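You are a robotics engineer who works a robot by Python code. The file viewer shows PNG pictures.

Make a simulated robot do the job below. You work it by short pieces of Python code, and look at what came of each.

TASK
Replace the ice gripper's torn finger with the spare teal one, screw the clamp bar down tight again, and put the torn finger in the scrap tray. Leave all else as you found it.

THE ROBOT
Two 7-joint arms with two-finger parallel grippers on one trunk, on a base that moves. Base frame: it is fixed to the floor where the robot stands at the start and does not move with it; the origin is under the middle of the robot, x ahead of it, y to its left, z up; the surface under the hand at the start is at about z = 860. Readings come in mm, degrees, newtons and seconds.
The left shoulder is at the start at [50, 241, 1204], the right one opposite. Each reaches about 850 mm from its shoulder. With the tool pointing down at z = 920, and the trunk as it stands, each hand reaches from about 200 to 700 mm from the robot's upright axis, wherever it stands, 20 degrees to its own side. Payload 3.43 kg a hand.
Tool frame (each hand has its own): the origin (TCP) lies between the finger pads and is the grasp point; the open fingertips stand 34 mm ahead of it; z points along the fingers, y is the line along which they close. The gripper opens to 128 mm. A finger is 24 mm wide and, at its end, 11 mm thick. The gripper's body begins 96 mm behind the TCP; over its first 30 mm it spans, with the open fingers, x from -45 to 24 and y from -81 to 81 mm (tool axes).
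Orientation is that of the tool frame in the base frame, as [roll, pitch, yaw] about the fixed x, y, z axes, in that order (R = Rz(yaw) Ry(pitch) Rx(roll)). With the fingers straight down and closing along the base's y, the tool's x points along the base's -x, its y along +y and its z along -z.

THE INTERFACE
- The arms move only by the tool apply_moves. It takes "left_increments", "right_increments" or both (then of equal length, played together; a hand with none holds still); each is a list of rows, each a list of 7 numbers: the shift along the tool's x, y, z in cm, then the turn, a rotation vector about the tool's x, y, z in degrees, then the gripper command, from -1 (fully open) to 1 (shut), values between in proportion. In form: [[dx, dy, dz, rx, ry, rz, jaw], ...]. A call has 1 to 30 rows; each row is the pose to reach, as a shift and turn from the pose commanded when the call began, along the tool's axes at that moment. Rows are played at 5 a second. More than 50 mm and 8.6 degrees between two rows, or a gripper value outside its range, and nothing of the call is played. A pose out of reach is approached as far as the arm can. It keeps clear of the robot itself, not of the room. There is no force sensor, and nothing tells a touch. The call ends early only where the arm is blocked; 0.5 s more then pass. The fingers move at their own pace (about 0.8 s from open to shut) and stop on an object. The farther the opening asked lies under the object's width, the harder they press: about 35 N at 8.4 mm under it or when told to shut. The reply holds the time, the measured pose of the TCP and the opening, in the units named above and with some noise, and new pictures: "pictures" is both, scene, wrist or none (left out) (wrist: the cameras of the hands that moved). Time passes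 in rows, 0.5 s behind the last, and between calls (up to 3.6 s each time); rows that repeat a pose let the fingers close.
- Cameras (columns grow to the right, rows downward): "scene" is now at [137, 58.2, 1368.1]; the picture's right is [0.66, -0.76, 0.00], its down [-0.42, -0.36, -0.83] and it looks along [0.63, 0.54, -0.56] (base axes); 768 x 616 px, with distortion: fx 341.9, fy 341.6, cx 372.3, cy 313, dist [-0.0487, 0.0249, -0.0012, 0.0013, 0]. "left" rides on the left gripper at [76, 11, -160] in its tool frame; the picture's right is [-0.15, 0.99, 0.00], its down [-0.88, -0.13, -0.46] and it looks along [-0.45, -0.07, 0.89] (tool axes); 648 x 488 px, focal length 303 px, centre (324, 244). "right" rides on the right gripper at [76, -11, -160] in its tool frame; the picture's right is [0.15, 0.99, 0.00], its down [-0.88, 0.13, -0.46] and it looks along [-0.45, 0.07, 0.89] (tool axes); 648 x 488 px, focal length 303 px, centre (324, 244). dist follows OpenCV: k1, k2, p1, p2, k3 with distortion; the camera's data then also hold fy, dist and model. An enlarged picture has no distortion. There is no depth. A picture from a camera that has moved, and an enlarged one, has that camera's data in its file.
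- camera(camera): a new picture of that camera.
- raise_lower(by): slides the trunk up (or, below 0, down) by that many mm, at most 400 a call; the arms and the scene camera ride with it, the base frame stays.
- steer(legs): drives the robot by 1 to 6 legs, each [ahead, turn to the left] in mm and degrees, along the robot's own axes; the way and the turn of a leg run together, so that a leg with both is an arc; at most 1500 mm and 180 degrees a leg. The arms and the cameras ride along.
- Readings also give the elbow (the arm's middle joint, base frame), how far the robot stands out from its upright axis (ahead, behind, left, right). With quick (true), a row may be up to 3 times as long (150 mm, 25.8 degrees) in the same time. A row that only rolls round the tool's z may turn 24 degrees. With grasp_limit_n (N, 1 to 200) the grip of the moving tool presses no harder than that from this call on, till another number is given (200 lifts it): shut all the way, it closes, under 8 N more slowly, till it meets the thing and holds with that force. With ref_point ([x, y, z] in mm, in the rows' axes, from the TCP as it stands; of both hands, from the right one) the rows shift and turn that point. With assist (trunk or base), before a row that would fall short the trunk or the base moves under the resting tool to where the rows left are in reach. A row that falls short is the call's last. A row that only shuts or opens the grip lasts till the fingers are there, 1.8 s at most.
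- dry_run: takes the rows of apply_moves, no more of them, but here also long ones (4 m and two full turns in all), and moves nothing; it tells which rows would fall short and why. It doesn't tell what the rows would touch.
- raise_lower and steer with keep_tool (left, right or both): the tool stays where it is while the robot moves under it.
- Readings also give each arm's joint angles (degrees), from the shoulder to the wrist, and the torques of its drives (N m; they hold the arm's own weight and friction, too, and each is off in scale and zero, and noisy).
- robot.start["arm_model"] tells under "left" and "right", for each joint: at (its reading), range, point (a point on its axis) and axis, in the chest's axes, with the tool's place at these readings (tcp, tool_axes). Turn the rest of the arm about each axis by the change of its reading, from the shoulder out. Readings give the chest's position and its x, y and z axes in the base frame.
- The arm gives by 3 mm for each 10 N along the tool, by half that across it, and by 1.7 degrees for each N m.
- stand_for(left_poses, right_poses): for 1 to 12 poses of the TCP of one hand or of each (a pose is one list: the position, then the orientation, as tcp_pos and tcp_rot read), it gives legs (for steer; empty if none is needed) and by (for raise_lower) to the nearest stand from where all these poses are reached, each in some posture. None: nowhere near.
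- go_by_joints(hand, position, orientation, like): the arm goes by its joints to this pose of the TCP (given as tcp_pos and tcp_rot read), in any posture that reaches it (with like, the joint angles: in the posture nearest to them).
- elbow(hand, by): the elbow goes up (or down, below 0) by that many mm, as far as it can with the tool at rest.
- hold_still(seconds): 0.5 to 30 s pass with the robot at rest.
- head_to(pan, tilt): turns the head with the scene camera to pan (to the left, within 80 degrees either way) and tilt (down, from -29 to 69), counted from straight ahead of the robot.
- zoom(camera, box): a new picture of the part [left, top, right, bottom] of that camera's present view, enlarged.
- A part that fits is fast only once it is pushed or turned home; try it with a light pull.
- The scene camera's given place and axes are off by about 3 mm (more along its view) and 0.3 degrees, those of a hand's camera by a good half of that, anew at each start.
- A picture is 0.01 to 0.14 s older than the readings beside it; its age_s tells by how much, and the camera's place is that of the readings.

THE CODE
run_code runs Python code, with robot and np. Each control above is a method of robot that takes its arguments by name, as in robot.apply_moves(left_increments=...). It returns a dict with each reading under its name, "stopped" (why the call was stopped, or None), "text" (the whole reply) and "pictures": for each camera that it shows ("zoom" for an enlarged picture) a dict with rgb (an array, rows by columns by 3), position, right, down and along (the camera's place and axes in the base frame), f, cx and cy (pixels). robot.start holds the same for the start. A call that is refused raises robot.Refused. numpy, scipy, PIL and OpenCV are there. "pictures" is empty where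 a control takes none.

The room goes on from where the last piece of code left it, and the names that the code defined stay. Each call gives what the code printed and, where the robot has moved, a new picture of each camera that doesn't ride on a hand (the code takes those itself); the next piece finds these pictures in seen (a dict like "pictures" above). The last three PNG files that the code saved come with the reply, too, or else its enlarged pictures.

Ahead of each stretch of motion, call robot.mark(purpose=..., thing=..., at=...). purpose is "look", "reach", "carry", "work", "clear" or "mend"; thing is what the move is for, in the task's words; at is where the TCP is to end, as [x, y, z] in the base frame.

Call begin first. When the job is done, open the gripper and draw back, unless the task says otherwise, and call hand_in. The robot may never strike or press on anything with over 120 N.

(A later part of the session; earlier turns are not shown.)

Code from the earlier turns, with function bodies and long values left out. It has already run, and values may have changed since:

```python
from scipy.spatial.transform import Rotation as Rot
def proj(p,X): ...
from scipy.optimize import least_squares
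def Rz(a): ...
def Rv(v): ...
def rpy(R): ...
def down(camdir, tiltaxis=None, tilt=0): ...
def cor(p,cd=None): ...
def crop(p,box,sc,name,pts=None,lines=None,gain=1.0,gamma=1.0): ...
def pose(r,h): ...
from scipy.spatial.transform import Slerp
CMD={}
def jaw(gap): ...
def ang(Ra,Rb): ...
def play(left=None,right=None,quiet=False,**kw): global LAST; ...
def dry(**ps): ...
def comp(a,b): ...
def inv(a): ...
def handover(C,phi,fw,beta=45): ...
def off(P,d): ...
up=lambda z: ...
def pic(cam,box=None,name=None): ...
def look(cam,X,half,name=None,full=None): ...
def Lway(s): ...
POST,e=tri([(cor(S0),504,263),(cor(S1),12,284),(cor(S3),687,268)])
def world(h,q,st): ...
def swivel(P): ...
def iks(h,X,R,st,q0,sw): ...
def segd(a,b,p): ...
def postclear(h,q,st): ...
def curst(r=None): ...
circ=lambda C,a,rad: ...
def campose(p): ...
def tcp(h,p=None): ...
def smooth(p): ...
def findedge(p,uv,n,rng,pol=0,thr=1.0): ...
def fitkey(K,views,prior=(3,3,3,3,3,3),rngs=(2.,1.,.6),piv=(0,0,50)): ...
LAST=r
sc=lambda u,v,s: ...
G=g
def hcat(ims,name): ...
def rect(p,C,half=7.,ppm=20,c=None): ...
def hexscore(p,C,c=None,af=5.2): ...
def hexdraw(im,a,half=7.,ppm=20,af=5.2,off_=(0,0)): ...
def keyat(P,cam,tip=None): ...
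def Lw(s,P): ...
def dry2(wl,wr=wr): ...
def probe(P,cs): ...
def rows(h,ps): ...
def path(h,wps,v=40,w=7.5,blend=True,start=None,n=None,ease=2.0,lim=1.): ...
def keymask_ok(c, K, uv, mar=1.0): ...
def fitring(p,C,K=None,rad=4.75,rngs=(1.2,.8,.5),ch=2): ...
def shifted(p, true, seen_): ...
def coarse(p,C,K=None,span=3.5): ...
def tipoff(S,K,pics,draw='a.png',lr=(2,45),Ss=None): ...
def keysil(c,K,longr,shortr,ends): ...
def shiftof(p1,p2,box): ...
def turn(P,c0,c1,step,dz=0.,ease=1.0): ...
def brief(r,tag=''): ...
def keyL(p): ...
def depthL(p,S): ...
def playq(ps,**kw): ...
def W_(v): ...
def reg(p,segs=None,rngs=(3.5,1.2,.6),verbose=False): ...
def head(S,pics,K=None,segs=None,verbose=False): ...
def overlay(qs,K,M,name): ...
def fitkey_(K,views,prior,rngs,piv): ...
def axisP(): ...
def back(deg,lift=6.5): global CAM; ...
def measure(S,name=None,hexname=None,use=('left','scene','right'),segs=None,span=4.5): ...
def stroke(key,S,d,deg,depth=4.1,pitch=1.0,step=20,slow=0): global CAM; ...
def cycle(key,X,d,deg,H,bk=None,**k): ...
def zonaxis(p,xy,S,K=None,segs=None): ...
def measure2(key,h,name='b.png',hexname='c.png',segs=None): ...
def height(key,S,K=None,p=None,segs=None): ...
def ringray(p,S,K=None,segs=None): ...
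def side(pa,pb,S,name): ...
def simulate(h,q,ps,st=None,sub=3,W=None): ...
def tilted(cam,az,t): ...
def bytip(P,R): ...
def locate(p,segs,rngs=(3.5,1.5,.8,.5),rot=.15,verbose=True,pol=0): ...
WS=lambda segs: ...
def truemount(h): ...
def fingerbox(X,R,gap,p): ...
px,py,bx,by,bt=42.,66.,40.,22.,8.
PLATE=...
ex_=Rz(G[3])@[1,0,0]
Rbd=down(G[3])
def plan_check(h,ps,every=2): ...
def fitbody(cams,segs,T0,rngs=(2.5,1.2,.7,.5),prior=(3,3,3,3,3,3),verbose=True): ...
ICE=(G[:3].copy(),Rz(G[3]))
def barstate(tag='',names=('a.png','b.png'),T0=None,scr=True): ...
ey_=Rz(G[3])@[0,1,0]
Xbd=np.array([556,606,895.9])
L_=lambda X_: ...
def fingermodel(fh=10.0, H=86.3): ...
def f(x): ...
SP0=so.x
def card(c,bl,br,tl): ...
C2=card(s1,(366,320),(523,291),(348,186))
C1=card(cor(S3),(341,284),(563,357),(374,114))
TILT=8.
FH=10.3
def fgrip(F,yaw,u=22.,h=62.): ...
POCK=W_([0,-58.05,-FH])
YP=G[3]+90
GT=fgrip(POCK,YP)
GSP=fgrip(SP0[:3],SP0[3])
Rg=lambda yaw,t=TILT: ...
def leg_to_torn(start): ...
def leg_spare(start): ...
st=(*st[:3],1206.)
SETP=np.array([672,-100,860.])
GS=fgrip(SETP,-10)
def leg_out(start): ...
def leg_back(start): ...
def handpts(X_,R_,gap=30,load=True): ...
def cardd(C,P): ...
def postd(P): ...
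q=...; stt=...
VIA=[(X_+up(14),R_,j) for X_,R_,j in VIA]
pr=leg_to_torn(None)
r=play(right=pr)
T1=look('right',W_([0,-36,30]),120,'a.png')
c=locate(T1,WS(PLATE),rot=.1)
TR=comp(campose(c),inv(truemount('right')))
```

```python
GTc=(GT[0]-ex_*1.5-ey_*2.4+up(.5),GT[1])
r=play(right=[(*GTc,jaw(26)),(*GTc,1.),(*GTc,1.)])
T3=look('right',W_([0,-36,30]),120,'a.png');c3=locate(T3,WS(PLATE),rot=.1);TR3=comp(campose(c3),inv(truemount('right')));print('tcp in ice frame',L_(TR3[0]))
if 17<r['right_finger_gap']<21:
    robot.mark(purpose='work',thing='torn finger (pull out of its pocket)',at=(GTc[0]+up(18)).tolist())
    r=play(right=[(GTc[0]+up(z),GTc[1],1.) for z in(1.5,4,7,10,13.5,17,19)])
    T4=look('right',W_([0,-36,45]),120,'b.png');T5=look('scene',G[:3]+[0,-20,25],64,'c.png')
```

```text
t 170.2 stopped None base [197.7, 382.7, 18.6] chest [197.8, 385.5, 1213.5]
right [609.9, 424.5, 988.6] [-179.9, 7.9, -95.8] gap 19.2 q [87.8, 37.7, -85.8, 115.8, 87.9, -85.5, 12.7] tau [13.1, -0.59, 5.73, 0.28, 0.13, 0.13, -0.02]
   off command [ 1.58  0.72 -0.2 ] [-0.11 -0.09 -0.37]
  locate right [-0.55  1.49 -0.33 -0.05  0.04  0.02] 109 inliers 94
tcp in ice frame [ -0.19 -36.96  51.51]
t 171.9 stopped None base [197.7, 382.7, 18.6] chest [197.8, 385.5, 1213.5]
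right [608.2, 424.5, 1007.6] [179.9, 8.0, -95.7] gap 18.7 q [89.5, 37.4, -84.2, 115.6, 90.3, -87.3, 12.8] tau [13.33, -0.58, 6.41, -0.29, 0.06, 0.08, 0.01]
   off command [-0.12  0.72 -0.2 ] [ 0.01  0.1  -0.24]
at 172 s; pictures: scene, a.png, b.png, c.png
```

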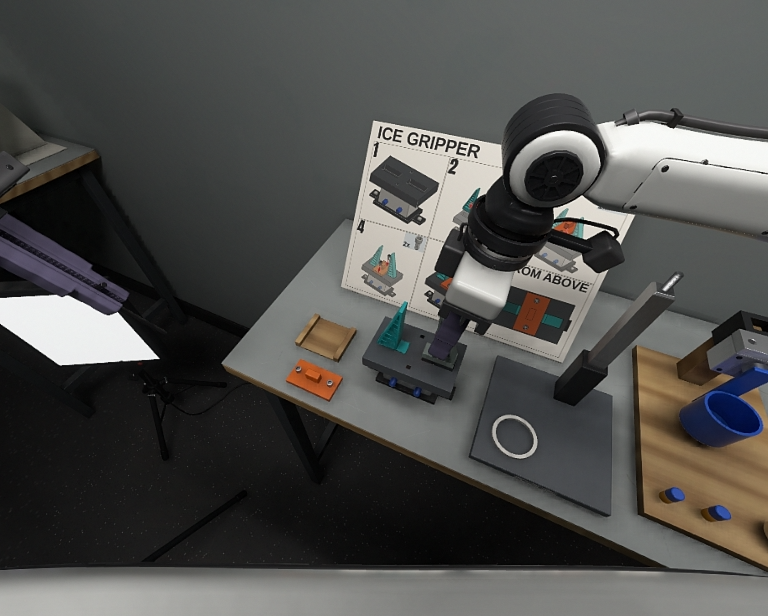

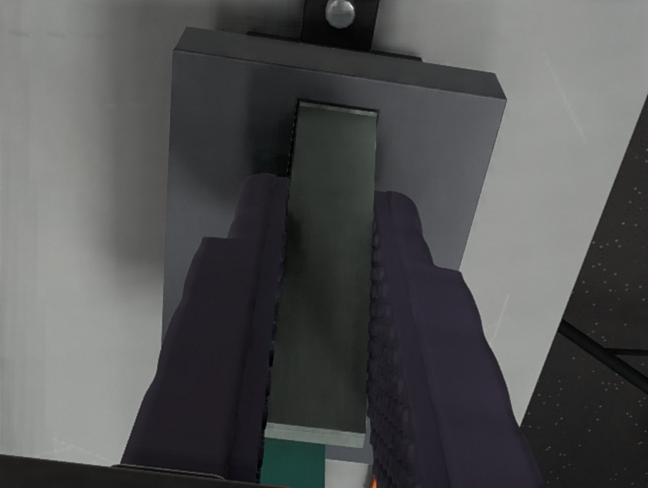

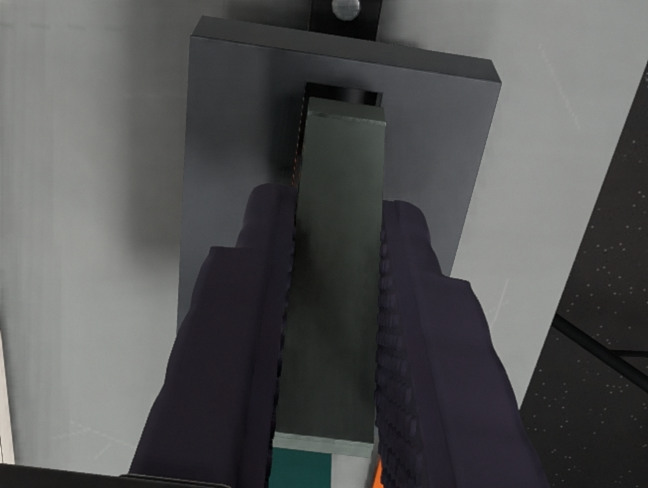

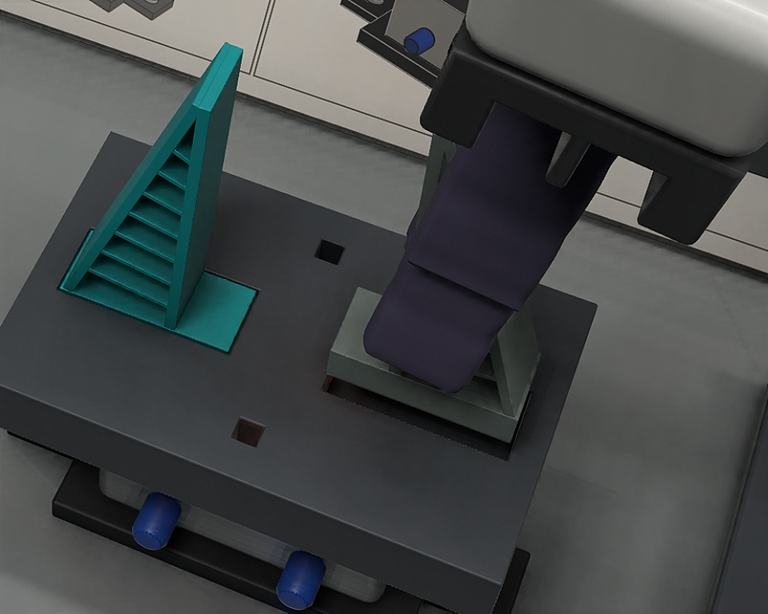

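```python
FH=10.
FING=[((0,10,0),(0,-10,0)),((0,10,FH),(0,-10,FH)),                    #0,1 heel bottom, top
      ((0,10,0),(46,10,0)),((0,10,FH),(14,10,FH)),((38,10,FH),(46,10,FH)),   #2,3,4 left side (towards the robot at the pocket)
      ((46,10,0),(46,10,FH)),((0,10,0),(0,10,FH)),((46,10,FH),(46,-10,FH)),  #5,6,7
      ((1,10,FH),(8,10,FH+20.6)),((1,-10,FH),(8,-10,FH+20.6)),             #8,9 back, lower part
      ((30.3,10,FH+86.3),(30.3,-10,FH+86.3)),((34.5,10,FH+86.3),(34.5,-10,FH+86.3)), #10,11 tip
      ((0,-10,0),(0,-10,FH)),((1,10,FH),(30.3,10,FH+86.3)),((1,-10,FH),(30.3,-10,FH+86.3))] #12,13,14
FSEAT=(W_([0,-58,-FH]),Rz(YP))
def showfit(views,segs,T_,name,sc=1.5):
    ims=[]
    for p,c,box in views:ims.append(crop(p,box,sc,None,lines=[proj(c,np.array(s_,float)@T_[1].T+T_[0]) for s_ in segs],gamma=.65))
    hcat(ims,name)
c4=locate(T4,WS(PLATE),rot=.1);c5=locate(T5,WS(PLATE),rot=.05)
Tt,M=fitbody([(T4,c4,[0,1,6,8,9,10,11,12]),(T5,c5,[2,3,4,5,6,7,8,9])],FING,(FSEAT[0]+up(18.5),FSEAT[1]),rngs=(2,1.2,.7,.5))
print('heel in ice frame',L_(Tt[0]),'turn',np.degrees(Rot.from_matrix(FSEAT[1].T@Tt[1]).as_rotvec()))
showfit([(T4,c4,(240,60,420,480)),(T5,c5,(300,120,580,480))],FING,Tt,'a.png',2)
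TR4=comp(campose(c4),inv(truemount('right')));k=comp(inv(TR4),Tt);print('in hand',k[0],'at grip',comp(inv(TR3),FSEAT)[0])
```

```text
locate right [ 0.87  8.39  2.41 -1.93  0.08  0.03] 122 inliers 103
  locate scene [ 0.08 -0.37 -1.88 -0.02 -0.11  0.1 ] 135 inliers 132
  body [-0.88  1.02 -0.64  1.4  -0.45  0.52] [74, 75] inliers 131
heel in ice frame [ -0.97 -57.06   7.86] turn [-0.31 -1.44  0.52]
in hand [28.92 -0.1  58.88] at grip [29.4  -0.31 57.98]
at 172 s; pictures: a.png
```

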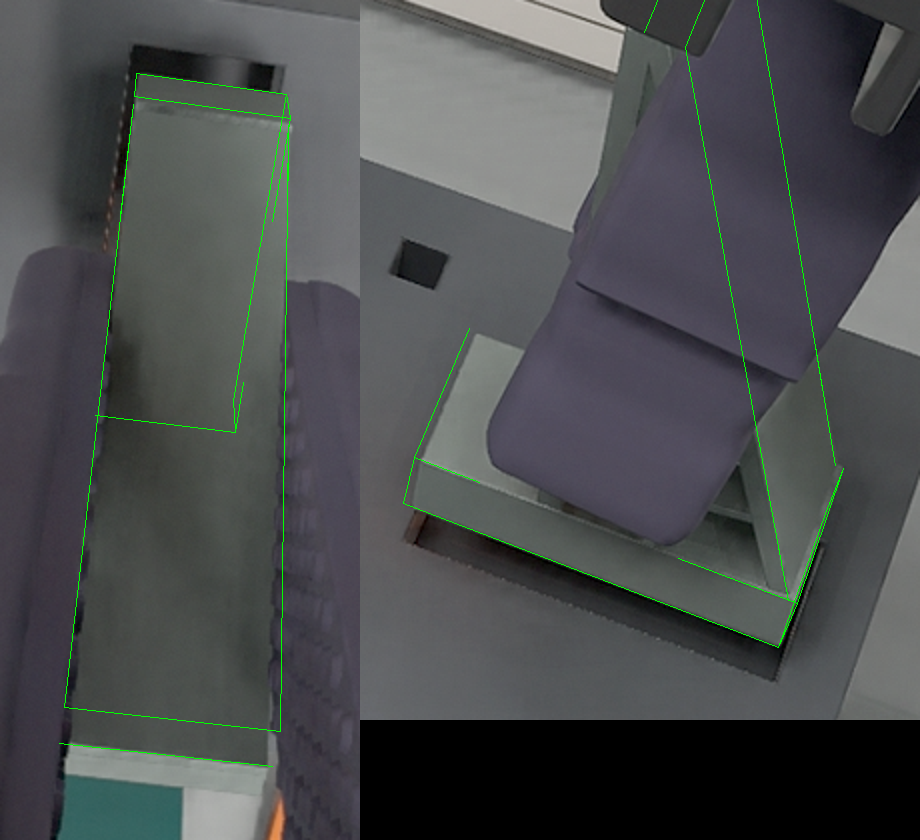

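```python
FING=[((0,10,0),(0,-10,0)),((0,10,FH),(0,-10,FH)),((0,10,0),(45,10,0)),((0,10,FH),(14,10,FH)),((37,10,FH),(45,10,FH)),((45,10,0),(45,10,FH)),((0,10,0),(0,10,FH)),((45,10,FH),(45,-10,FH)),
      ((1,10,FH),(8,10,FH+20.6)),((1,-10,FH),(8,-10,FH+20.6)),((30,10,FH+86.3),(30,-10,FH+86.3)),((34,10,FH+86.3),(34,-10,FH+86.3)),((0,-10,0),(0,-10,FH)),((1,10,FH),(30,10,FH+86.3)),((1,-10,FH),(30,-10,FH+86.3))]
GS=(GS[0]+up(-.5),GS[1])
pr=path('right',[(GT[0]+up(75)+[8,-10,0],Rg(YP-2),1.,25)]+VIA+[(GS[0]+up(90)+[14,20,0],Rg(-6,10),1.),(GS[0]+up(9),GS[1],1.,22),(GS[0],GS[1],1.,4)],v=45,w=8)
qs_=plan_check('right',pr);print('hand-post',round(min(postd(handpts(*p[:2])) for p in pr)),'cards',round(min(cardd(C1,handpts(*p[:2])) for p in pr)))
robot.mark(purpose='carry',thing='torn finger (set aside beside the scrap tray)',at=GS[0].tolist())
r=play(right=pr);print(r['right_elbow'])
U0=pic('right',name='a.png');U1=look('right',SETP+[15,0,20],120,'b.png')
```

```text
26 rows; post clearance [55, 67, 81, 93, 89, 64, 45, 33, 32, 39, 53, 76, 104, 133, 163, 192, 218, 235, 241, 246, 250, 252, 252, 252, 252, 252] 
  end q [ 85. 104. -96.  96.  87. -71.  22.] err 0.0
hand-post 50 cards 41
t 177.2 stopped None base [197.6, 382.7, 18.6] chest [196.8, 385.0, 1204.0]
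right [693.1, -103.0, 923.6] [-179.8, 8.2, 170.0] gap 18.7 q [80.1, 104.3, -91.3, 96.8, 87.8, -71.4, 22.0] tau [2.63, 1.27, 5.17, -0.25, 0.1, 0.06, -0.02]
   off command [-0.57  0.82  2.1 ] [-0.23 -0.16 -0.03]
[368.6, -134.9, 1211.9]
at 177 s; pictures: scene, a.png, b.png
```

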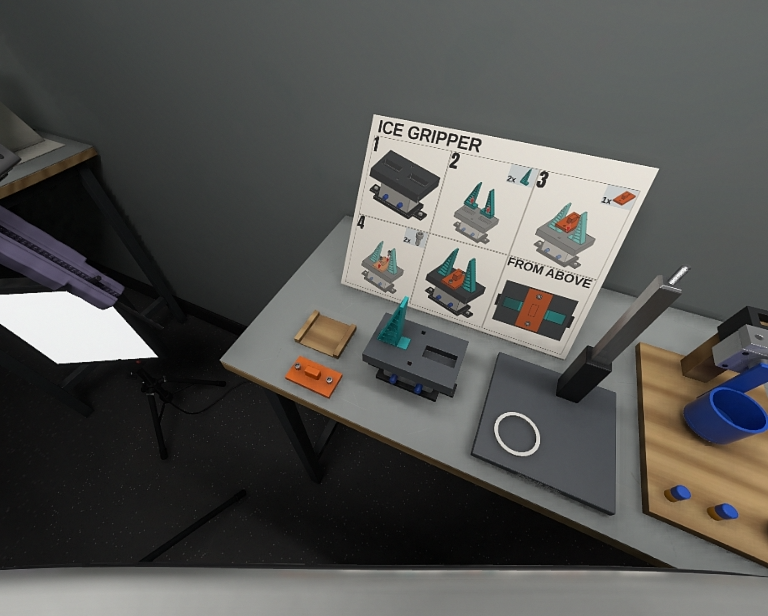

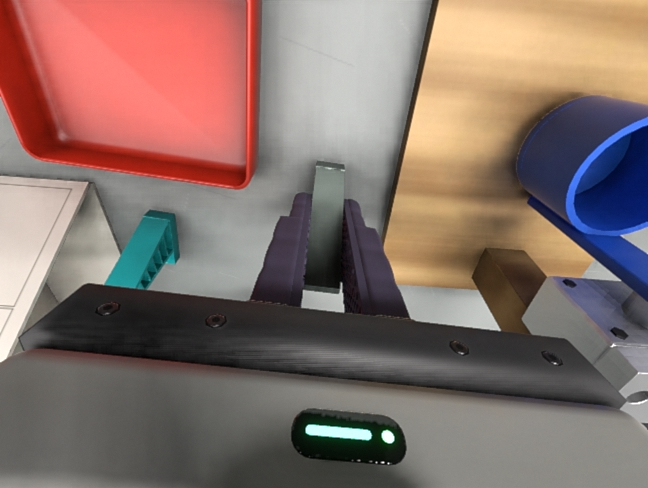

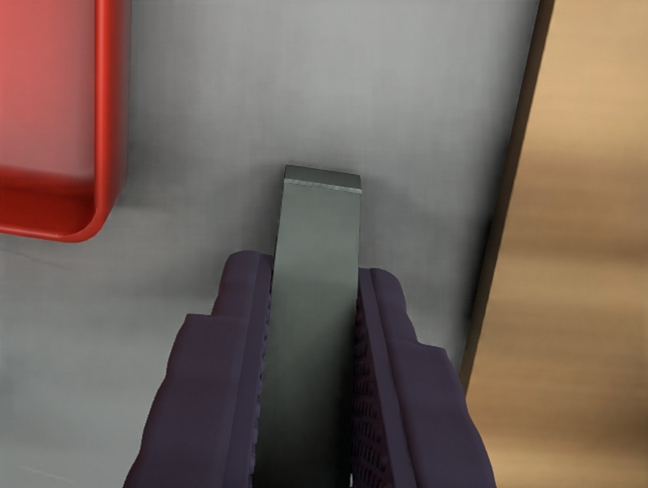

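```python
U2=pic('right',[95,195,203,290]);cu=cor(U2)
SPT=(SP0[:3].copy(),Rz(SP0[3]))
Ts,M=fitbody([(U2,cu,[0,1,2,3,4,5,6,8,9,13,14])],FING,SPT,rngs=(3.5,2,1,.6),prior=(3,3,.3,.05,.05,3));print(Ts[0],rpy(Ts[1]))
showfit([(U2,cu,(0,0,648,488))],FING,Ts,'a.png',1.4)
PK=look('scene',G[:3]+[0,-20,25],64);cK=locate(PK,WS(PLATE),rot=.05)
PKS=[((-10.6,-58.2,0),(10.6,-58.2,0)),((-10.6,-11.8,0),(10.6,-11.8,0)),((-10.6,-58.2,0),(-10.6,-11.8,0)),((10.6,-58.2,0),(10.6,-11.8,0))]
crop(PK,(300,290,560,480),4,'b.png',lines=[proj(cK,list(s_)) for s_ in WS(PKS)],gamma=.55)
```

```text
body [-2.15  1.86  7.08  0.01  1.09 -1.82] [169] inliers 142
[ 709.08 -231.    866.99] [ -0.24   1.06 -14.11]
  locate scene [-0.25 -0.41 -2.33 -0.01 -0.17  0.1 ] 142 inliers 140
at 177 s; pictures: a.png, b.png
```

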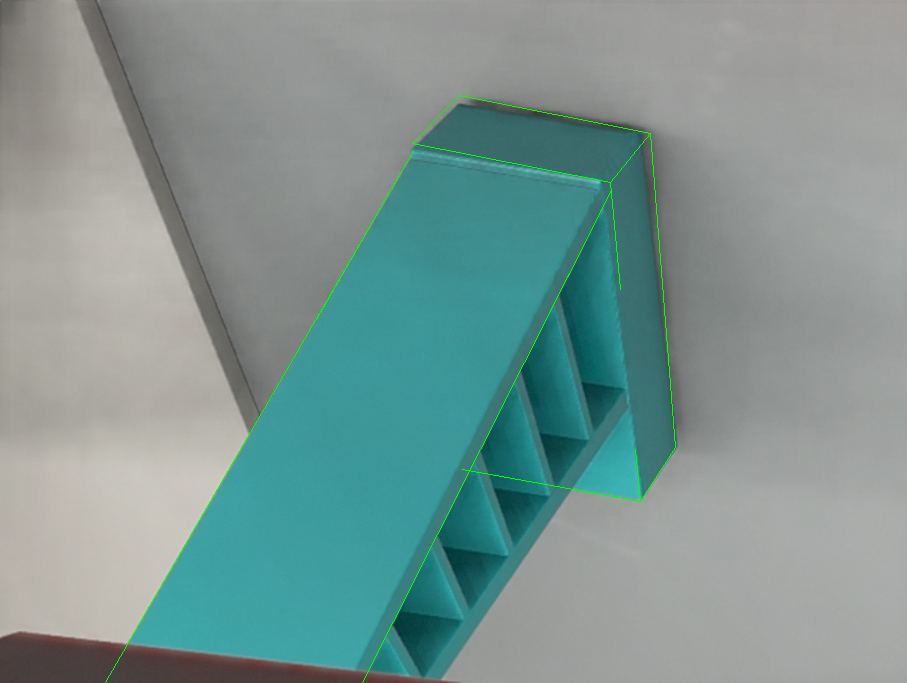

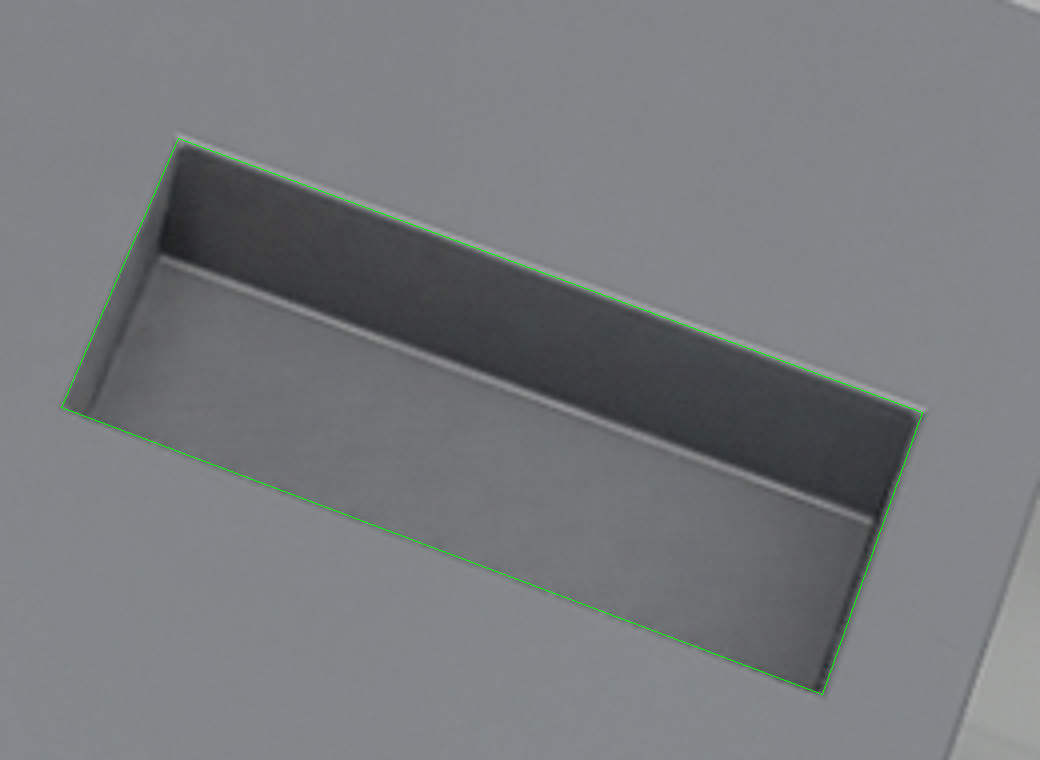

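```python
SPF=np.array([712.2,-234.3,860.]);SPY=-13.2;GSP=fgrip(SPF,SPY,u=21.)
robot.mark(purpose='clear',thing='torn finger',at=(GS[0]+up(80)).tolist())
GS=(GS[0]+up(-.8),GS[1])
r=play(right=[(*GS,1.),(*GS,jaw(33))],quiet=True);print(r['right_finger_gap'])
U3=look('right',SETP+[15,0,20],120,'a.png')
pr=path('right',[(GS[0]+up(45),GS[1],None,22),(GS[0]+up(85)+[0,-22,0],GS[1]),(GSP[0]+up(84)+[-18,22,0],GSP[1]),(GSP[0]+up(45)+[-5,1,0],GSP[1],None,25),(GSP[0],GSP[1],None,16)])
plan_check('right',pr);print('card2',round(min(cardd(C2,handpts(*p[:2],gap=33,load=False)) for p in pr)),[(X_.round().tolist()) for X_,R_,j in pr])
robot.mark(purpose='reach',thing='spare teal finger',at=GSP[0].tolist())
r=play(right=pr)
V0=pic('right',name='b.png');V1=look('right',SPF+[15,-3,40],120,'c.png')
```

```text
32.8
13 rows; post clearance [252, 252, 253, 266, 278, 278, 277, 276, 275, 274, 274, 273, 273] 
  end q [ 78.  93. -90.  57.  98. -72.  -5.] err 0.0
card2 9 [[694.0, -104.0, 924.0], [694.0, -104.0, 937.0], [694.0, -104.0, 961.0], [694.0, -115.0, 997.0], [696.0, -144.0, 1006.0], [705.0, -187.0, 1006.0], [715.0, -218.0, 1006.0], [723.0, -232.0, 990.0], [728.0, -238.0, 966.0], [730.0, -239.0, 950.0], [732.0, -239.0, 935.0], [733.0, -239.0, 925.0], [733.0, -239.0, 922.0]]
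t 181.1 stopped None base [197.7, 382.7, 18.6] chest [197.2, 384.7, 1203.9]
right [732.1, -239.8, 923.5] [-179.7, 8.0, 167.0] gap 32.8 q [73.7, 93.5, -86.0, 57.2, 98.1, -72.3, -5.1] tau [5.08, 4.97, 4.98, -0.48, 0.03, 0.27, 0.07]
   off command [-0.55 -0.7   1.5 ] [-0.29  0.07  0.16]
at 181 s; pictures: scene, a.png, b.png, c.png
```

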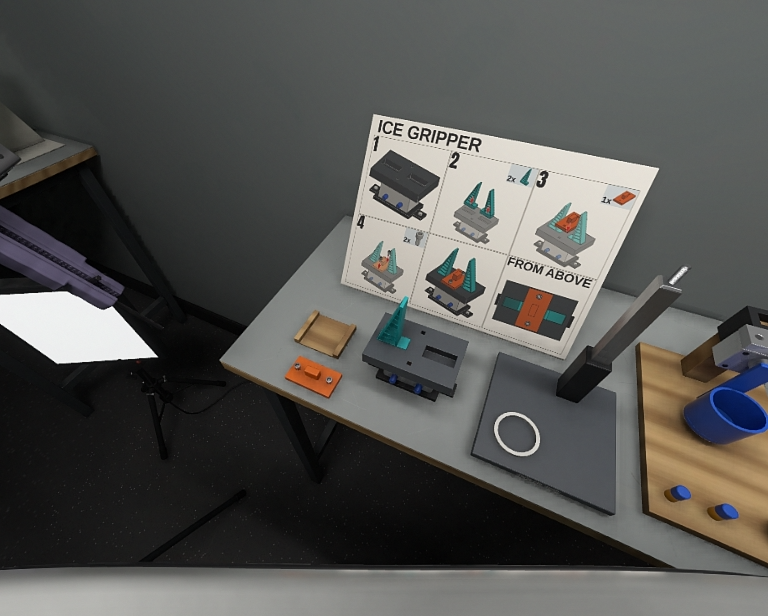

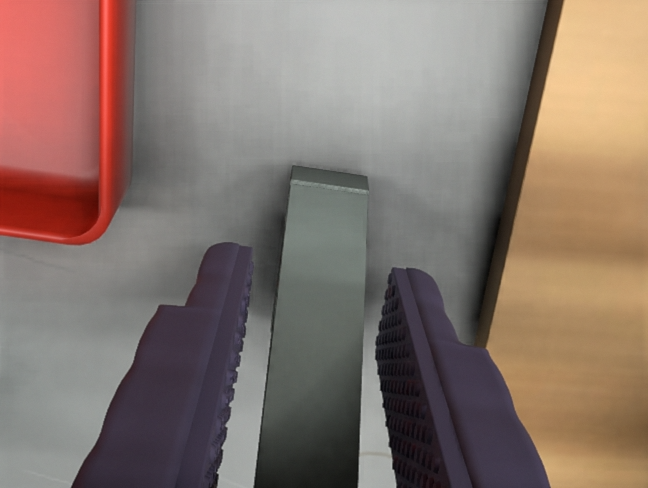

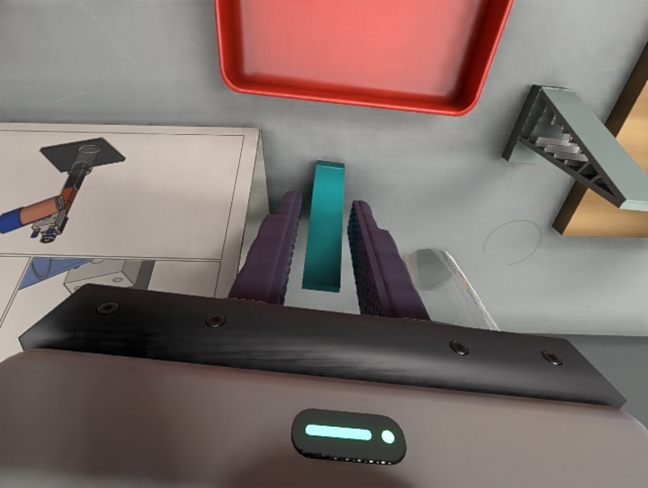

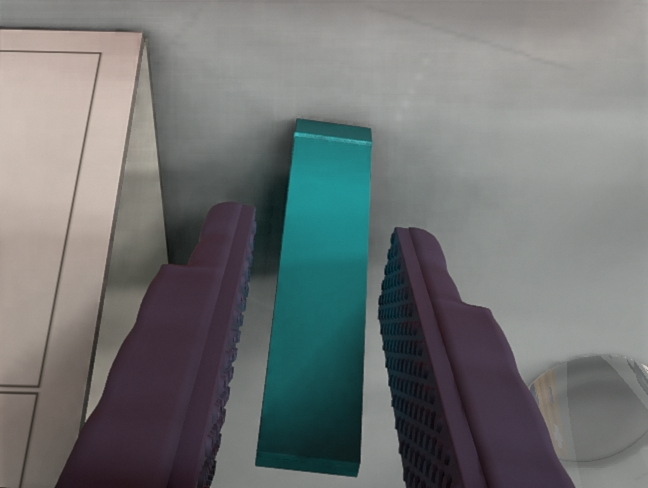

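```python
r=play(right=[(*GSP,jaw(25)),(*GSP,1.),(*GSP,1.)]);V2=look('right',SPF+[15,-3,40],120)
FSEAT=(W_([0,-57.5,-FH]),Rz(YP));GI=fgrip(FSEAT[0],YP,u=21.)
if 17<r['right_finger_gap']<21:
    pr=path('right',[(GSP[0]+up(35)+[-3,1,0],GSP[1],1.,16),(GSP[0]+up(122)+[-10,45,0],Rg(-9,11),1.)]+VIA[::-1]+[(GI[0]+up(66)+[8,-10,0],Rg(YP-2),1.),(GI[0]+up(FH+5),GI[1],1.,16)],v=45,w=8)
    qs_=plan_check('right',pr);print('hand-post',round(min(postd(handpts(*p[:2])) for p in pr)),'cards',round(min(cardd(C1,handpts(*p[:2])) for p in pr)),round(min(cardd(C2,handpts(*p[:2],gap=20)) for p in pr)))
    print([(X_.round().tolist()) for X_,R_,j in pr[:10]])
    robot.mark(purpose='carry',thing='spare teal finger to the empty pocket',at=GI[0].tolist())
    r=play(right=pr);print(r['right_elbow'])
    I1=look('right',W_([0,-36,40]),120,'a.png');I2=look('scene',G[:3]+[0,-20,25],64,'b.png')
```

```text
t 182.5 stopped None base [197.7, 382.7, 18.6] chest [197.3, 384.6, 1203.9]
right [732.0, -239.9, 923.4] [-179.7, 8.0, 167.0] gap 19.0 q [73.7, 93.5, -86.0, 57.2, 98.1, -72.3, -5.1] tau [5.04, 4.31, 5.56, -1.08, -0.03, 0.13, 0.04]
   off command [-0.65 -0.8   1.4 ] [-0.29  0.07  0.16]
28 rows; post clearance [273, 274, 274, 276, 277, 278, 278, 278, 259, 222, 185, 150, 119, 90, 66, 47, 36, 31, 36, 50, 70, 82, 64, 54, 45, 37, 31, 29] 
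  end q [ 83.  36. -76. 115.  88. -94.  12.] err 0.0
hand-post 49 cards 39 15
[[733.0, -239.0, 923.0], [732.0, -239.0, 931.0], [730.0, -238.0, 947.0], [728.0, -235.0, 972.0], [725.0, -217.0, 1014.0], [723.0, -193.0, 1044.0], [725.0, -165.0, 1056.0], [729.0, -130.0, 1065.0], [736.0, -90.0, 1073.0], [742.0, -46.0, 1079.0]]
t 188.5 stopped None base [197.7, 382.7, 18.6] chest [196.7, 384.6, 1209.9]
right [610.1, 425.9, 1004.4] [179.7, 8.2, -95.8] gap 19.0 q [84.1, 36.6, -77.8, 115.0, 87.8, -91.9, 12.3] tau [12.83, 0.32, 5.82, 0.65, -0.09, 0.2, 0.09]
   off command [0.1  0.32 0.8 ] [ 0.23  0.28 -0.31]
[623.0, 99.3, 1184.4]
at 189 s; pictures: scene, a.png, b.png
```

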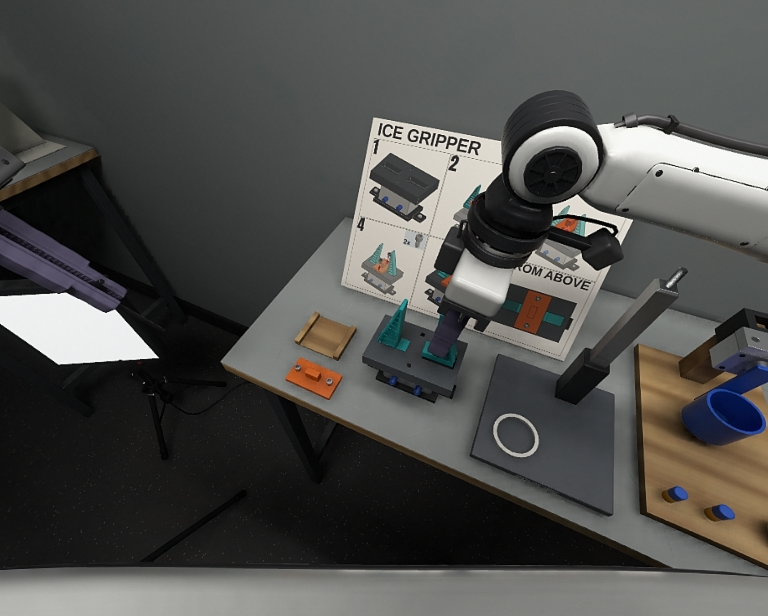

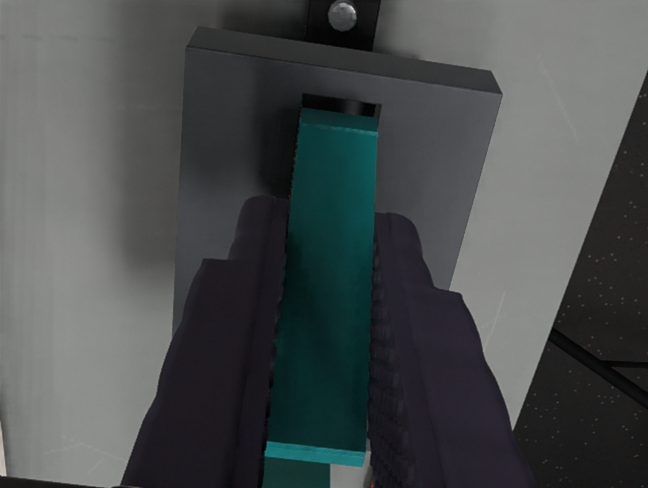

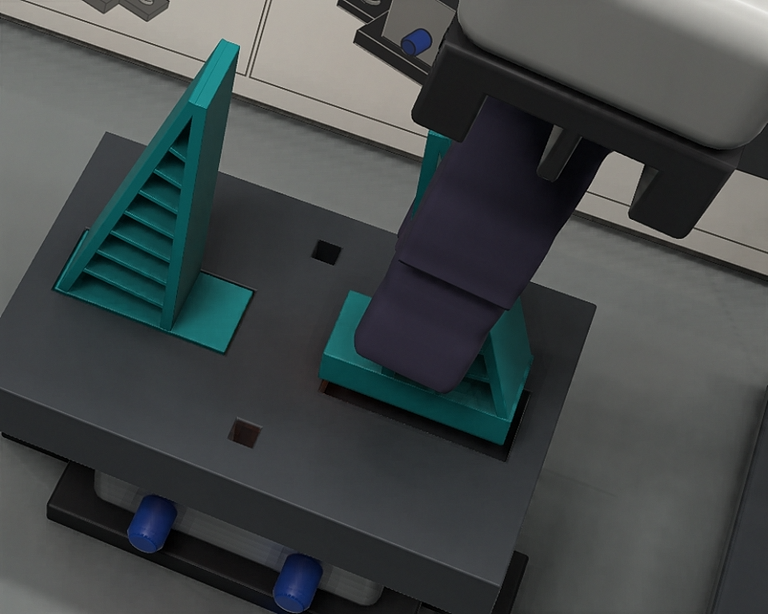

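```python
PLR=[((-px,-py,0),(px,-py,0)),((-px,-py,0),(-px,-5,0)),((px,-py,0),(px,-5,0)),((-px,-py,-18),(px,-py,-18)),((-px,-py,0),(-px,-py,-18)),((px,-py,0),(px,-py,-18)),((-10.6,-58.2,0),(10.6,-58.2,0))]
PLS=PLATE[:5]+[((-10.6,-58.2,0),(-10.6,-11.8,0)),((-10.6,11.8,0),(10.6,11.8,0))]
def locate(p,segs,rngs=(3.5,1.5,.8,.5),rot=.15,verbose=True,pol=0,pos=2.):
    smooth(p);c0=cor(p);x=np.zeros(6);Rc=np.stack([c0['right'],c0['down'],c0['along']],1)
    def mk(x):
        c=dict(c0);c['position']=c0['position']+x[:3];c['right'],c['down'],c['along']=(Rv(x[3:])@Rc).T;return c
    for rg in rngs:
        c=mk(x);m=[]
        for a,b in segs:
            a,b=np.array(a,float),np.array(b,float);n_=max(3,int(np.linalg.norm(b-a)/2));Xs=a+np.outer(np.linspace(.08,.92,n_),b-a);uv=proj(c,Xs);t=uv[-1]-uv[0];t/=np.linalg.norm(t);n=np.array([-t[1],t[0]])
            s=c['f']/np.linalg.norm(a-c['position'])
            for X_,u in zip(Xs,uv):
                e=findedge(p,u,n,max(2.5,rg*s),pol,1.2)
                if e is not None:m.append((X_,e,n,s))
        Xs,e,n,s=map(np.array,zip(*m))
        def f(x):
            r_=((proj(mk(x),Xs)-e)*n).sum(1)/s/(.1+.08*rg);return np.r_[np.sign(r_)*np.sqrt(np.log1p(r_**2))*.5,x[:3]/pos,x[3:]/rot]
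        so=least_squares(f,x);x=so.x
    if verbose:print('  locate',p['cam'],x.round(2),len(e),'inliers',int((abs(so.fun[:-6])<.54).sum()))
    c=mk(x);c['E']=e;return c
def fitbody(cams,segs,T0,rngs=(2.5,1.2,.7,.5),prior=(3,3,3,3,3,3),verbose=True):
    x=np.zeros(6);mk=lambda x:(T0[0]+x[:3],Rv(x[3:])@T0[1])
    for rg in rngs:
        T_=mk(x);M=[]
        for p,c,idx in cams:
            m=[]
            for i in(idx if idx is not None else range(len(segs))):
                a,b=np.array(segs[i][0],float),np.array(segs[i][1],float);n_=max(3,int(np.linalg.norm(b-a)/1.5));Xs=a+np.outer(np.linspace(.08,.92,n_),b-a);uv=proj(c,Xs@T_[1].T+T_[0]);t=uv[-1]-uv[0];t/=np.linalg.norm(t);n=np.array([-t[1],t[0]])
                s=c['f']/np.linalg.norm(T_[0]-c['position'])
                for X_,u in zip(Xs,uv):
                    e=findedge(p,u,n,max(2.5,rg*s),0,1.2)
                    if e is not None:m.append((X_,e,n,s))
            M.append((c,*map(np.array,zip(*m))))
        def f(x):
            T_=mk(x);r_=np.concatenate([((proj(c,Xs@T_[1].T+T_[0])-e)*n).sum(1)/s/(.1+.08*rg) for c,Xs,e,n,s in M]);return np.r_[np.sign(r_)*np.sqrt(np.log1p(r_**2))*.5,x/np.array(prior)]
        so=least_squares(f,x);x=so.x
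    if verbose:print('  body',x.round(2),[len(m[1]) for m in M],'inliers',int((abs(so.fun[:-6])<.54).sum()))
    return mk(x),M
def spare_state(z0,name='a.png',I=None,idr=[0,1,8,9,10,11],ids=[2,3,4,5,6,7,8,9]):
    I1,I2=I or(look('right',W_([0,-36,30+z0]),120),look('scene',G[:3]+[0,-20,25],64))
    c1=locate(I1,WS(PLR),rot=.15,rngs=(2.5,1.2,.7,.5));c2=locate(I2,WS(PLS),rot=.05)
    Tt,M=fitbody([(I1,c1,idr),(I2,c2,ids)],FING,(FSEAT[0]+up(z0),FSEAT[1]),rngs=(1.8,1.,.6,.45),prior=(2,2,2,.5,.5,1))
    print('heel off seat (ice axes)',((Tt[0]-FSEAT[0])@ICE[1]).round(2),'toe',((Tt[0]+Tt[1]@[45,0,0]-FSEAT[0]-FSEAT[1]@[45,0,0])@ICE[1]).round(2),'turn',(np.degrees(Rot.from_matrix(Tt[1]@FSEAT[1].T).as_rotvec())@ICE[1]).round(2))
    ims=[]
    for p,c,box,s_ in((I1,c1,(250,60,420,250),3.4),(I2,c2,(300,270,560,480),3.1)):
        ims.append(crop(p,box,s_,None,lines=[proj(c,np.array(g_,float)@Tt[1].T+Tt[0]) for g_ in FING[:10]]+[proj(c,list(g_)) for g_ in WS(PKS[:1]+PKS[2:3])],gamma=.6))
    hcat(ims,name);return Tt
Tsp=spare_state(15.5,I=(I1,I2))
```

```text
locate right [ 0.49  0.53 -1.29  0.02  0.    0.02] 137 inliers 103
  locate scene [ 0.71  0.04 -1.24 -0.03 -0.01  0.05] 142 inliers 137
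  body [ 0.53  1.25 -0.93  0.2   0.35  0.55] [80, 97] inliers 148
heel off seat (ice axes) [ 0.41  1.29 14.57] toe [-0.02  1.29 14.7 ] turn [0.16 0.37 0.55]
at 189 s; pictures: a.png
```

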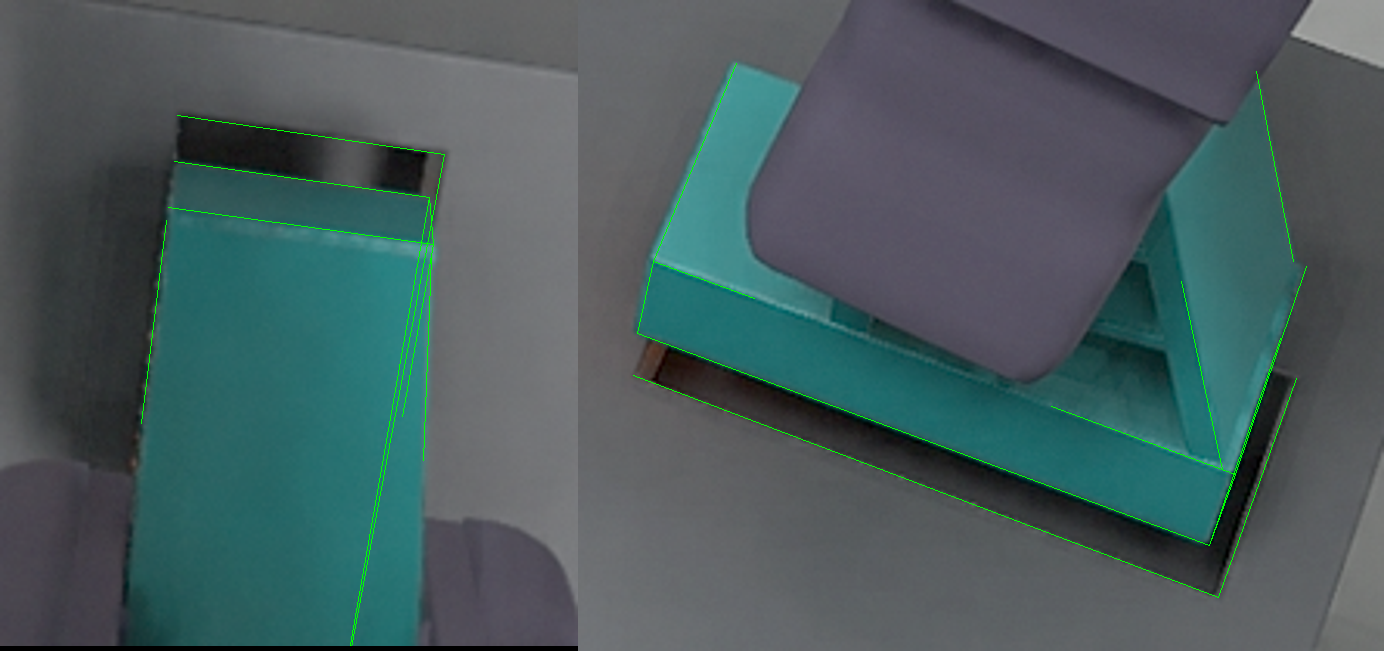

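```python
def corrected(T_,Tgoal,cmd):
    D=comp(Tgoal,inv(T_));return comp(D,cmd)
Tm=(Tsp[0],Slerp([0,1],Rot.from_matrix([Tsp[1],FSEAT[1]]))(.2).as_matrix())
GIn=corrected(Tm,FSEAT,CMD['right']);print(GIn[0]-CMD['right'][0])
robot.mark(purpose='work',thing='spare teal finger into the pocket',at=GIn[0].tolist())
r=play(right=[(GIn[0]+up(z),GIn[1],1.) for z in(13.5,12,10.5,9,7.8)])
Tsp2=spare_state(8.5)
```

```text
[ -0.68  -1.09 -14.62]
t 189.8 stopped None base [197.7, 382.7, 18.6] chest [196.7, 384.6, 1209.9]
right [608.8, 425.3, 997.5] [-179.6, 7.8, -95.5] gap 19.0 q [83.6, 36.7, -78.5, 115.8, 86.5, -91.6, 12.8] tau [12.72, 0.68, 6.01, 0.5, -0.07, 0.2, -0.03]
   off command [-0.51  0.81  0.71] [-0.08 -0.09  0.33]
  locate right [-0.46  1.06 -1.14  0.15 -0.04  0.11] 154 inliers 98
  locate scene [ 0.69 -0.04 -1.2  -0.03 -0.02  0.05] 141 inliers 136
  body [ 0.42  0.08  0.04  0.3  -0.15  0.52] [80, 97] inliers 156
heel off seat (ice axes) [0.41 0.12 8.54] toe [0.   0.12 8.78] turn [ 0.31 -0.12  0.52]
at 190 s; pictures: scene, a.png
```

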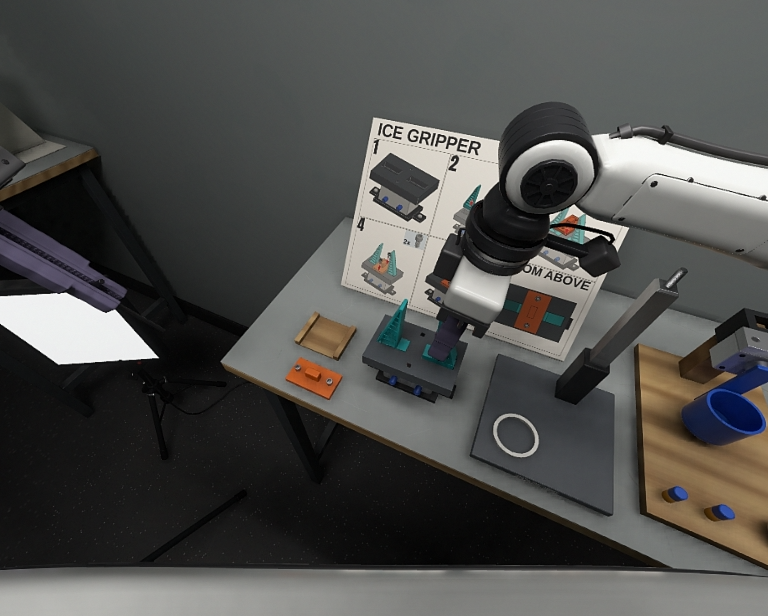

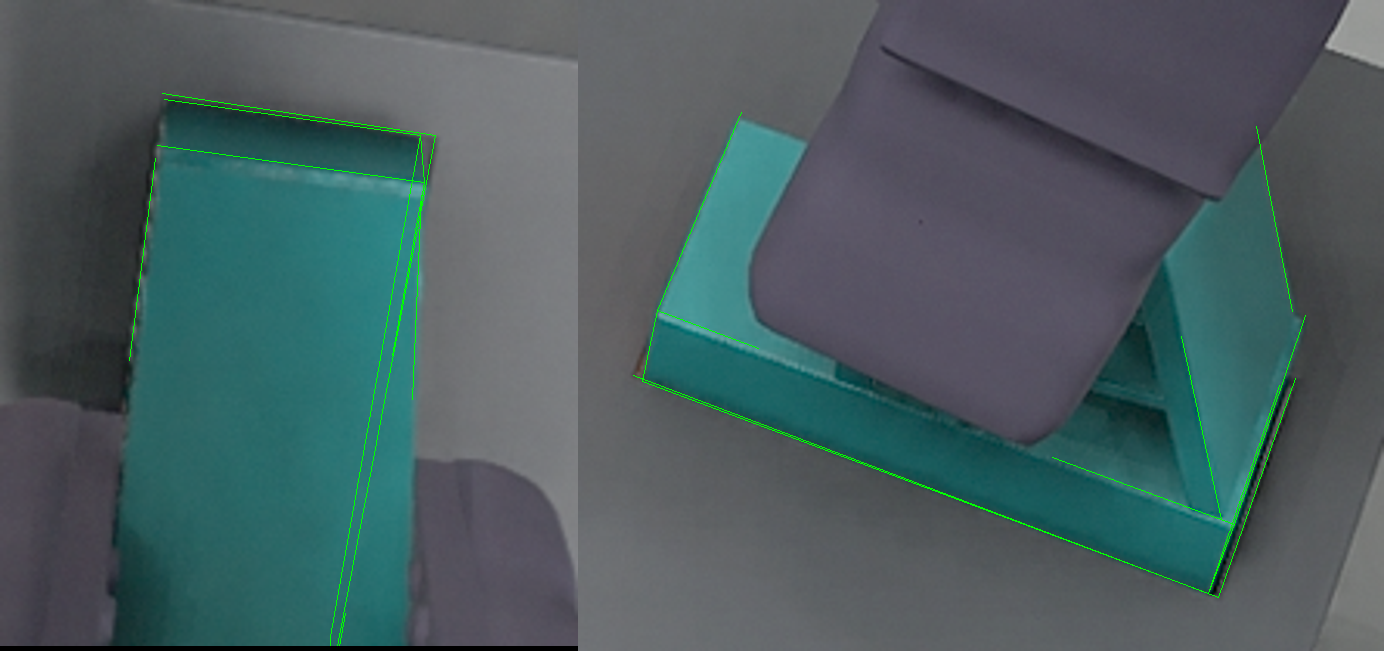

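```python
r=play(right=[(GIn[0]+up(z)-ex_*.15,GIn[1],1.) for z in(6,3.8,1.6,-.4,-2,-2.8)]);print(r['right_elbow'])
J1=look('right',W_([0,-36,30]),120,'b.png');J2=look('scene',G[:3]+[0,-20,25],64,'c.png')
Tsp3=spare_state(0,I=(J1,J2),idr=[1,8,9,10,11],ids=[3,4,7,8,9])
```

```text
t 191.0 stopped None base [197.7, 382.7, 18.6] chest [196.3, 384.4, 1210.0]
right [608.2, 424.4, 988.8] [-179.5, 7.8, -95.5] gap 19.0 q [82.6, 36.7, -79.0, 115.8, 85.3, -90.9, 12.7] tau [11.33, -0.04, 4.93, -0.08, -0.04, 0.13, 0.03]
   off command [-0.96 -0.11  2.61] [-0.09 -0.19  0.32]
[619.7, 96.1, 1179.7]
  locate right [ 0.3   0.52 -1.05  0.17 -0.04  0.05] 157 inliers 95
  locate scene [ 0.91  0.07 -1.41 -0.03 -0.01  0.05] 140 inliers 127
  body [ 0.07  0.28  0.48  0.46 -0.21  0.82] [66, 54] inliers 102
heel off seat (ice axes) [0.04 0.28 0.48] toe [-0.6   0.28  0.85] turn [ 0.47 -0.17  0.82]
at 191 s; pictures: scene, b.png, c.png, a.png
```

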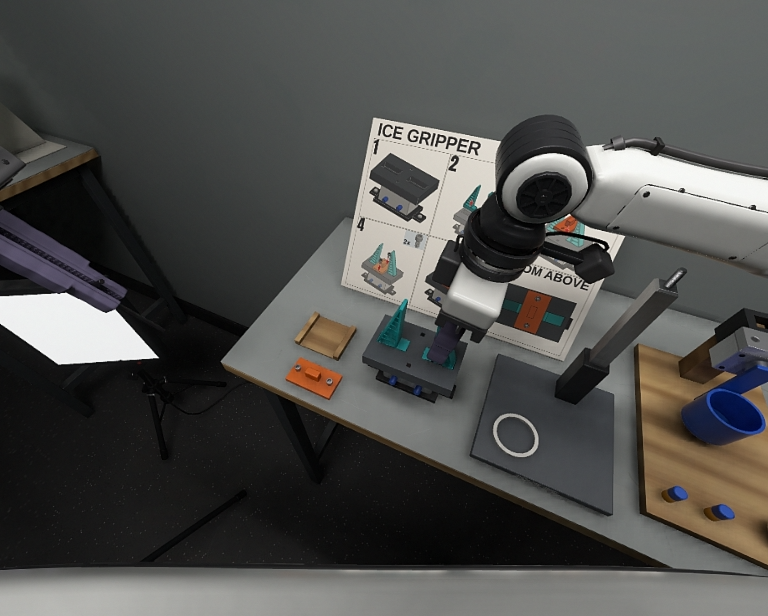

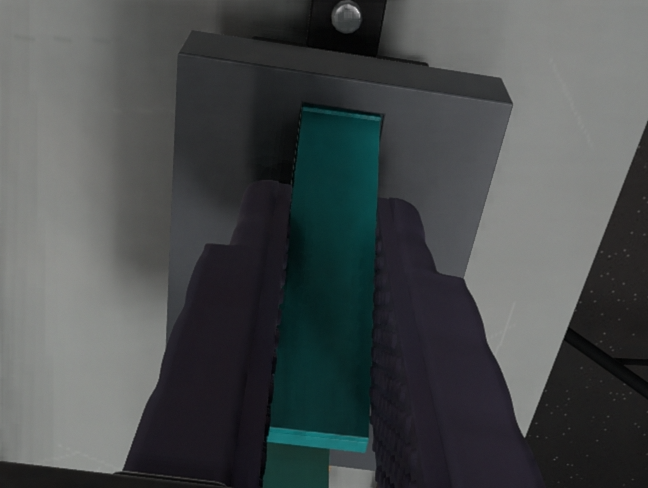

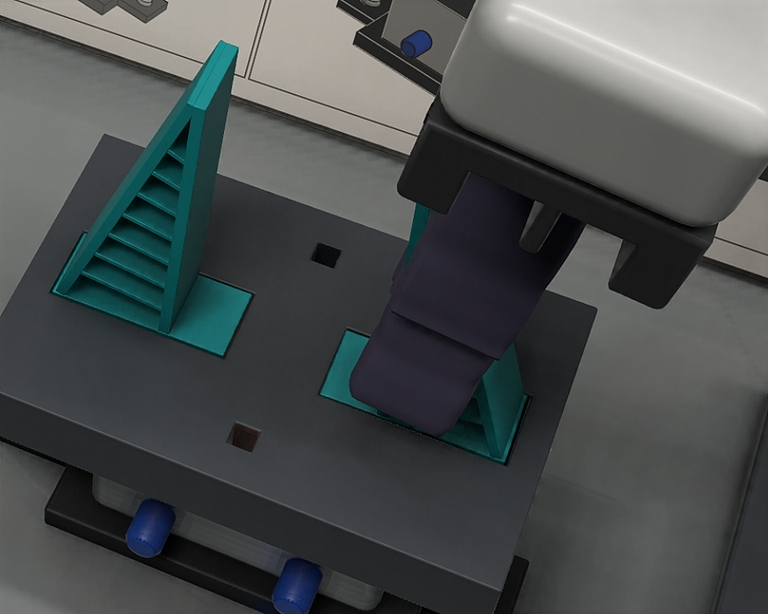

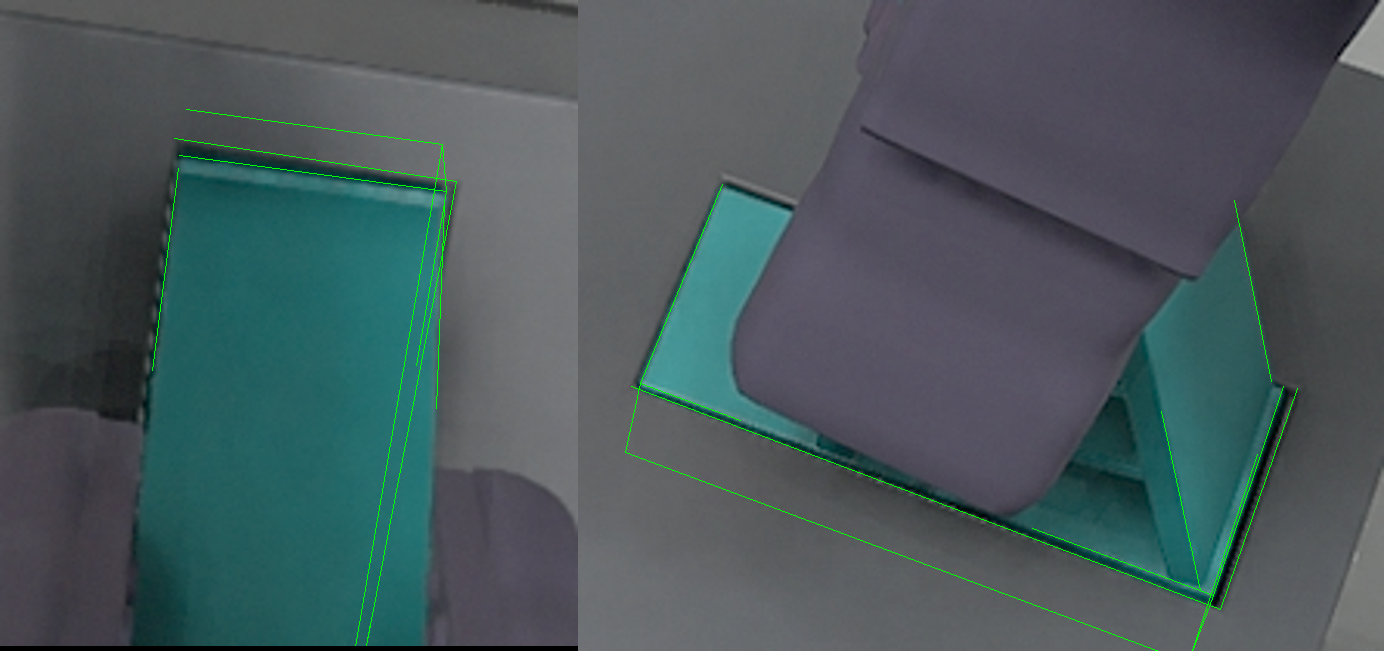

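```python
Xr0=GIn[0]+up(-.4)
robot.mark(purpose='clear',thing='spare teal finger',at=(Xr0+up(85)).tolist())
r=play(right=[(GIn[0]+up(-1.2),GIn[1],1.),(GIn[0]+up(-1.2),GIn[1],jaw(33))],quiet=True);print(r['right_finger_gap'])
def leg_to_bar():
    return path('right',[(Xr0+up(48),GIn[1],None,22),(Xr0+up(90)+[-8,10,0],Rg(YP+3,6),jaw(42)),(np.array([566,535,1072.]),down(G[3]-45,tilt=-2),jaw(80)),(Xbd+up(80)+[0,-4,0],down(G[3]-5),jaw(92)),(Xbd+up(30),Rbd,None,30),(Xbd+up(.3),Rbd,None,16)],w=8)
pr=leg_to_bar();qs_=plan_check('right',pr)
st=curst();qn=np.array(LAST['right_joint angles']);print(swivel(world('right',qn,st)[2]))
for sw in(92,100):
    q2,e=iks('right',*pose(LAST,'right'),st,qn,sw);qq_=simulate('right',q2,pr);print(sw,'elbow up by',round(world('right',q2,st)[2][3][2]-world('right',qn,st)[2][3][2]),'min clear',round(min(postclear('right',q_,st) for q_ in qq_)),qq_[-1].round())
```

```text
33.1
20 rows; post clearance [27, 35, 49, 69, 60, 48, 37, 29, 27, 30, 32, 33, 34, 34, 33, 29, 25, 22, 22, 21] 
  end q [ 79.  -4. -92.  78.  80. -87. -73.] err 0.0
81.4786620653681
92 elbow up by 45 min clear 32 [ 85.  -4. -98.  78.  86. -82. -73.]
100 elbow up by 79 min clear 44 [  89.   -5. -103.   78.   91.  -77.  -72.]
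at 192 s; pictures: scene
```

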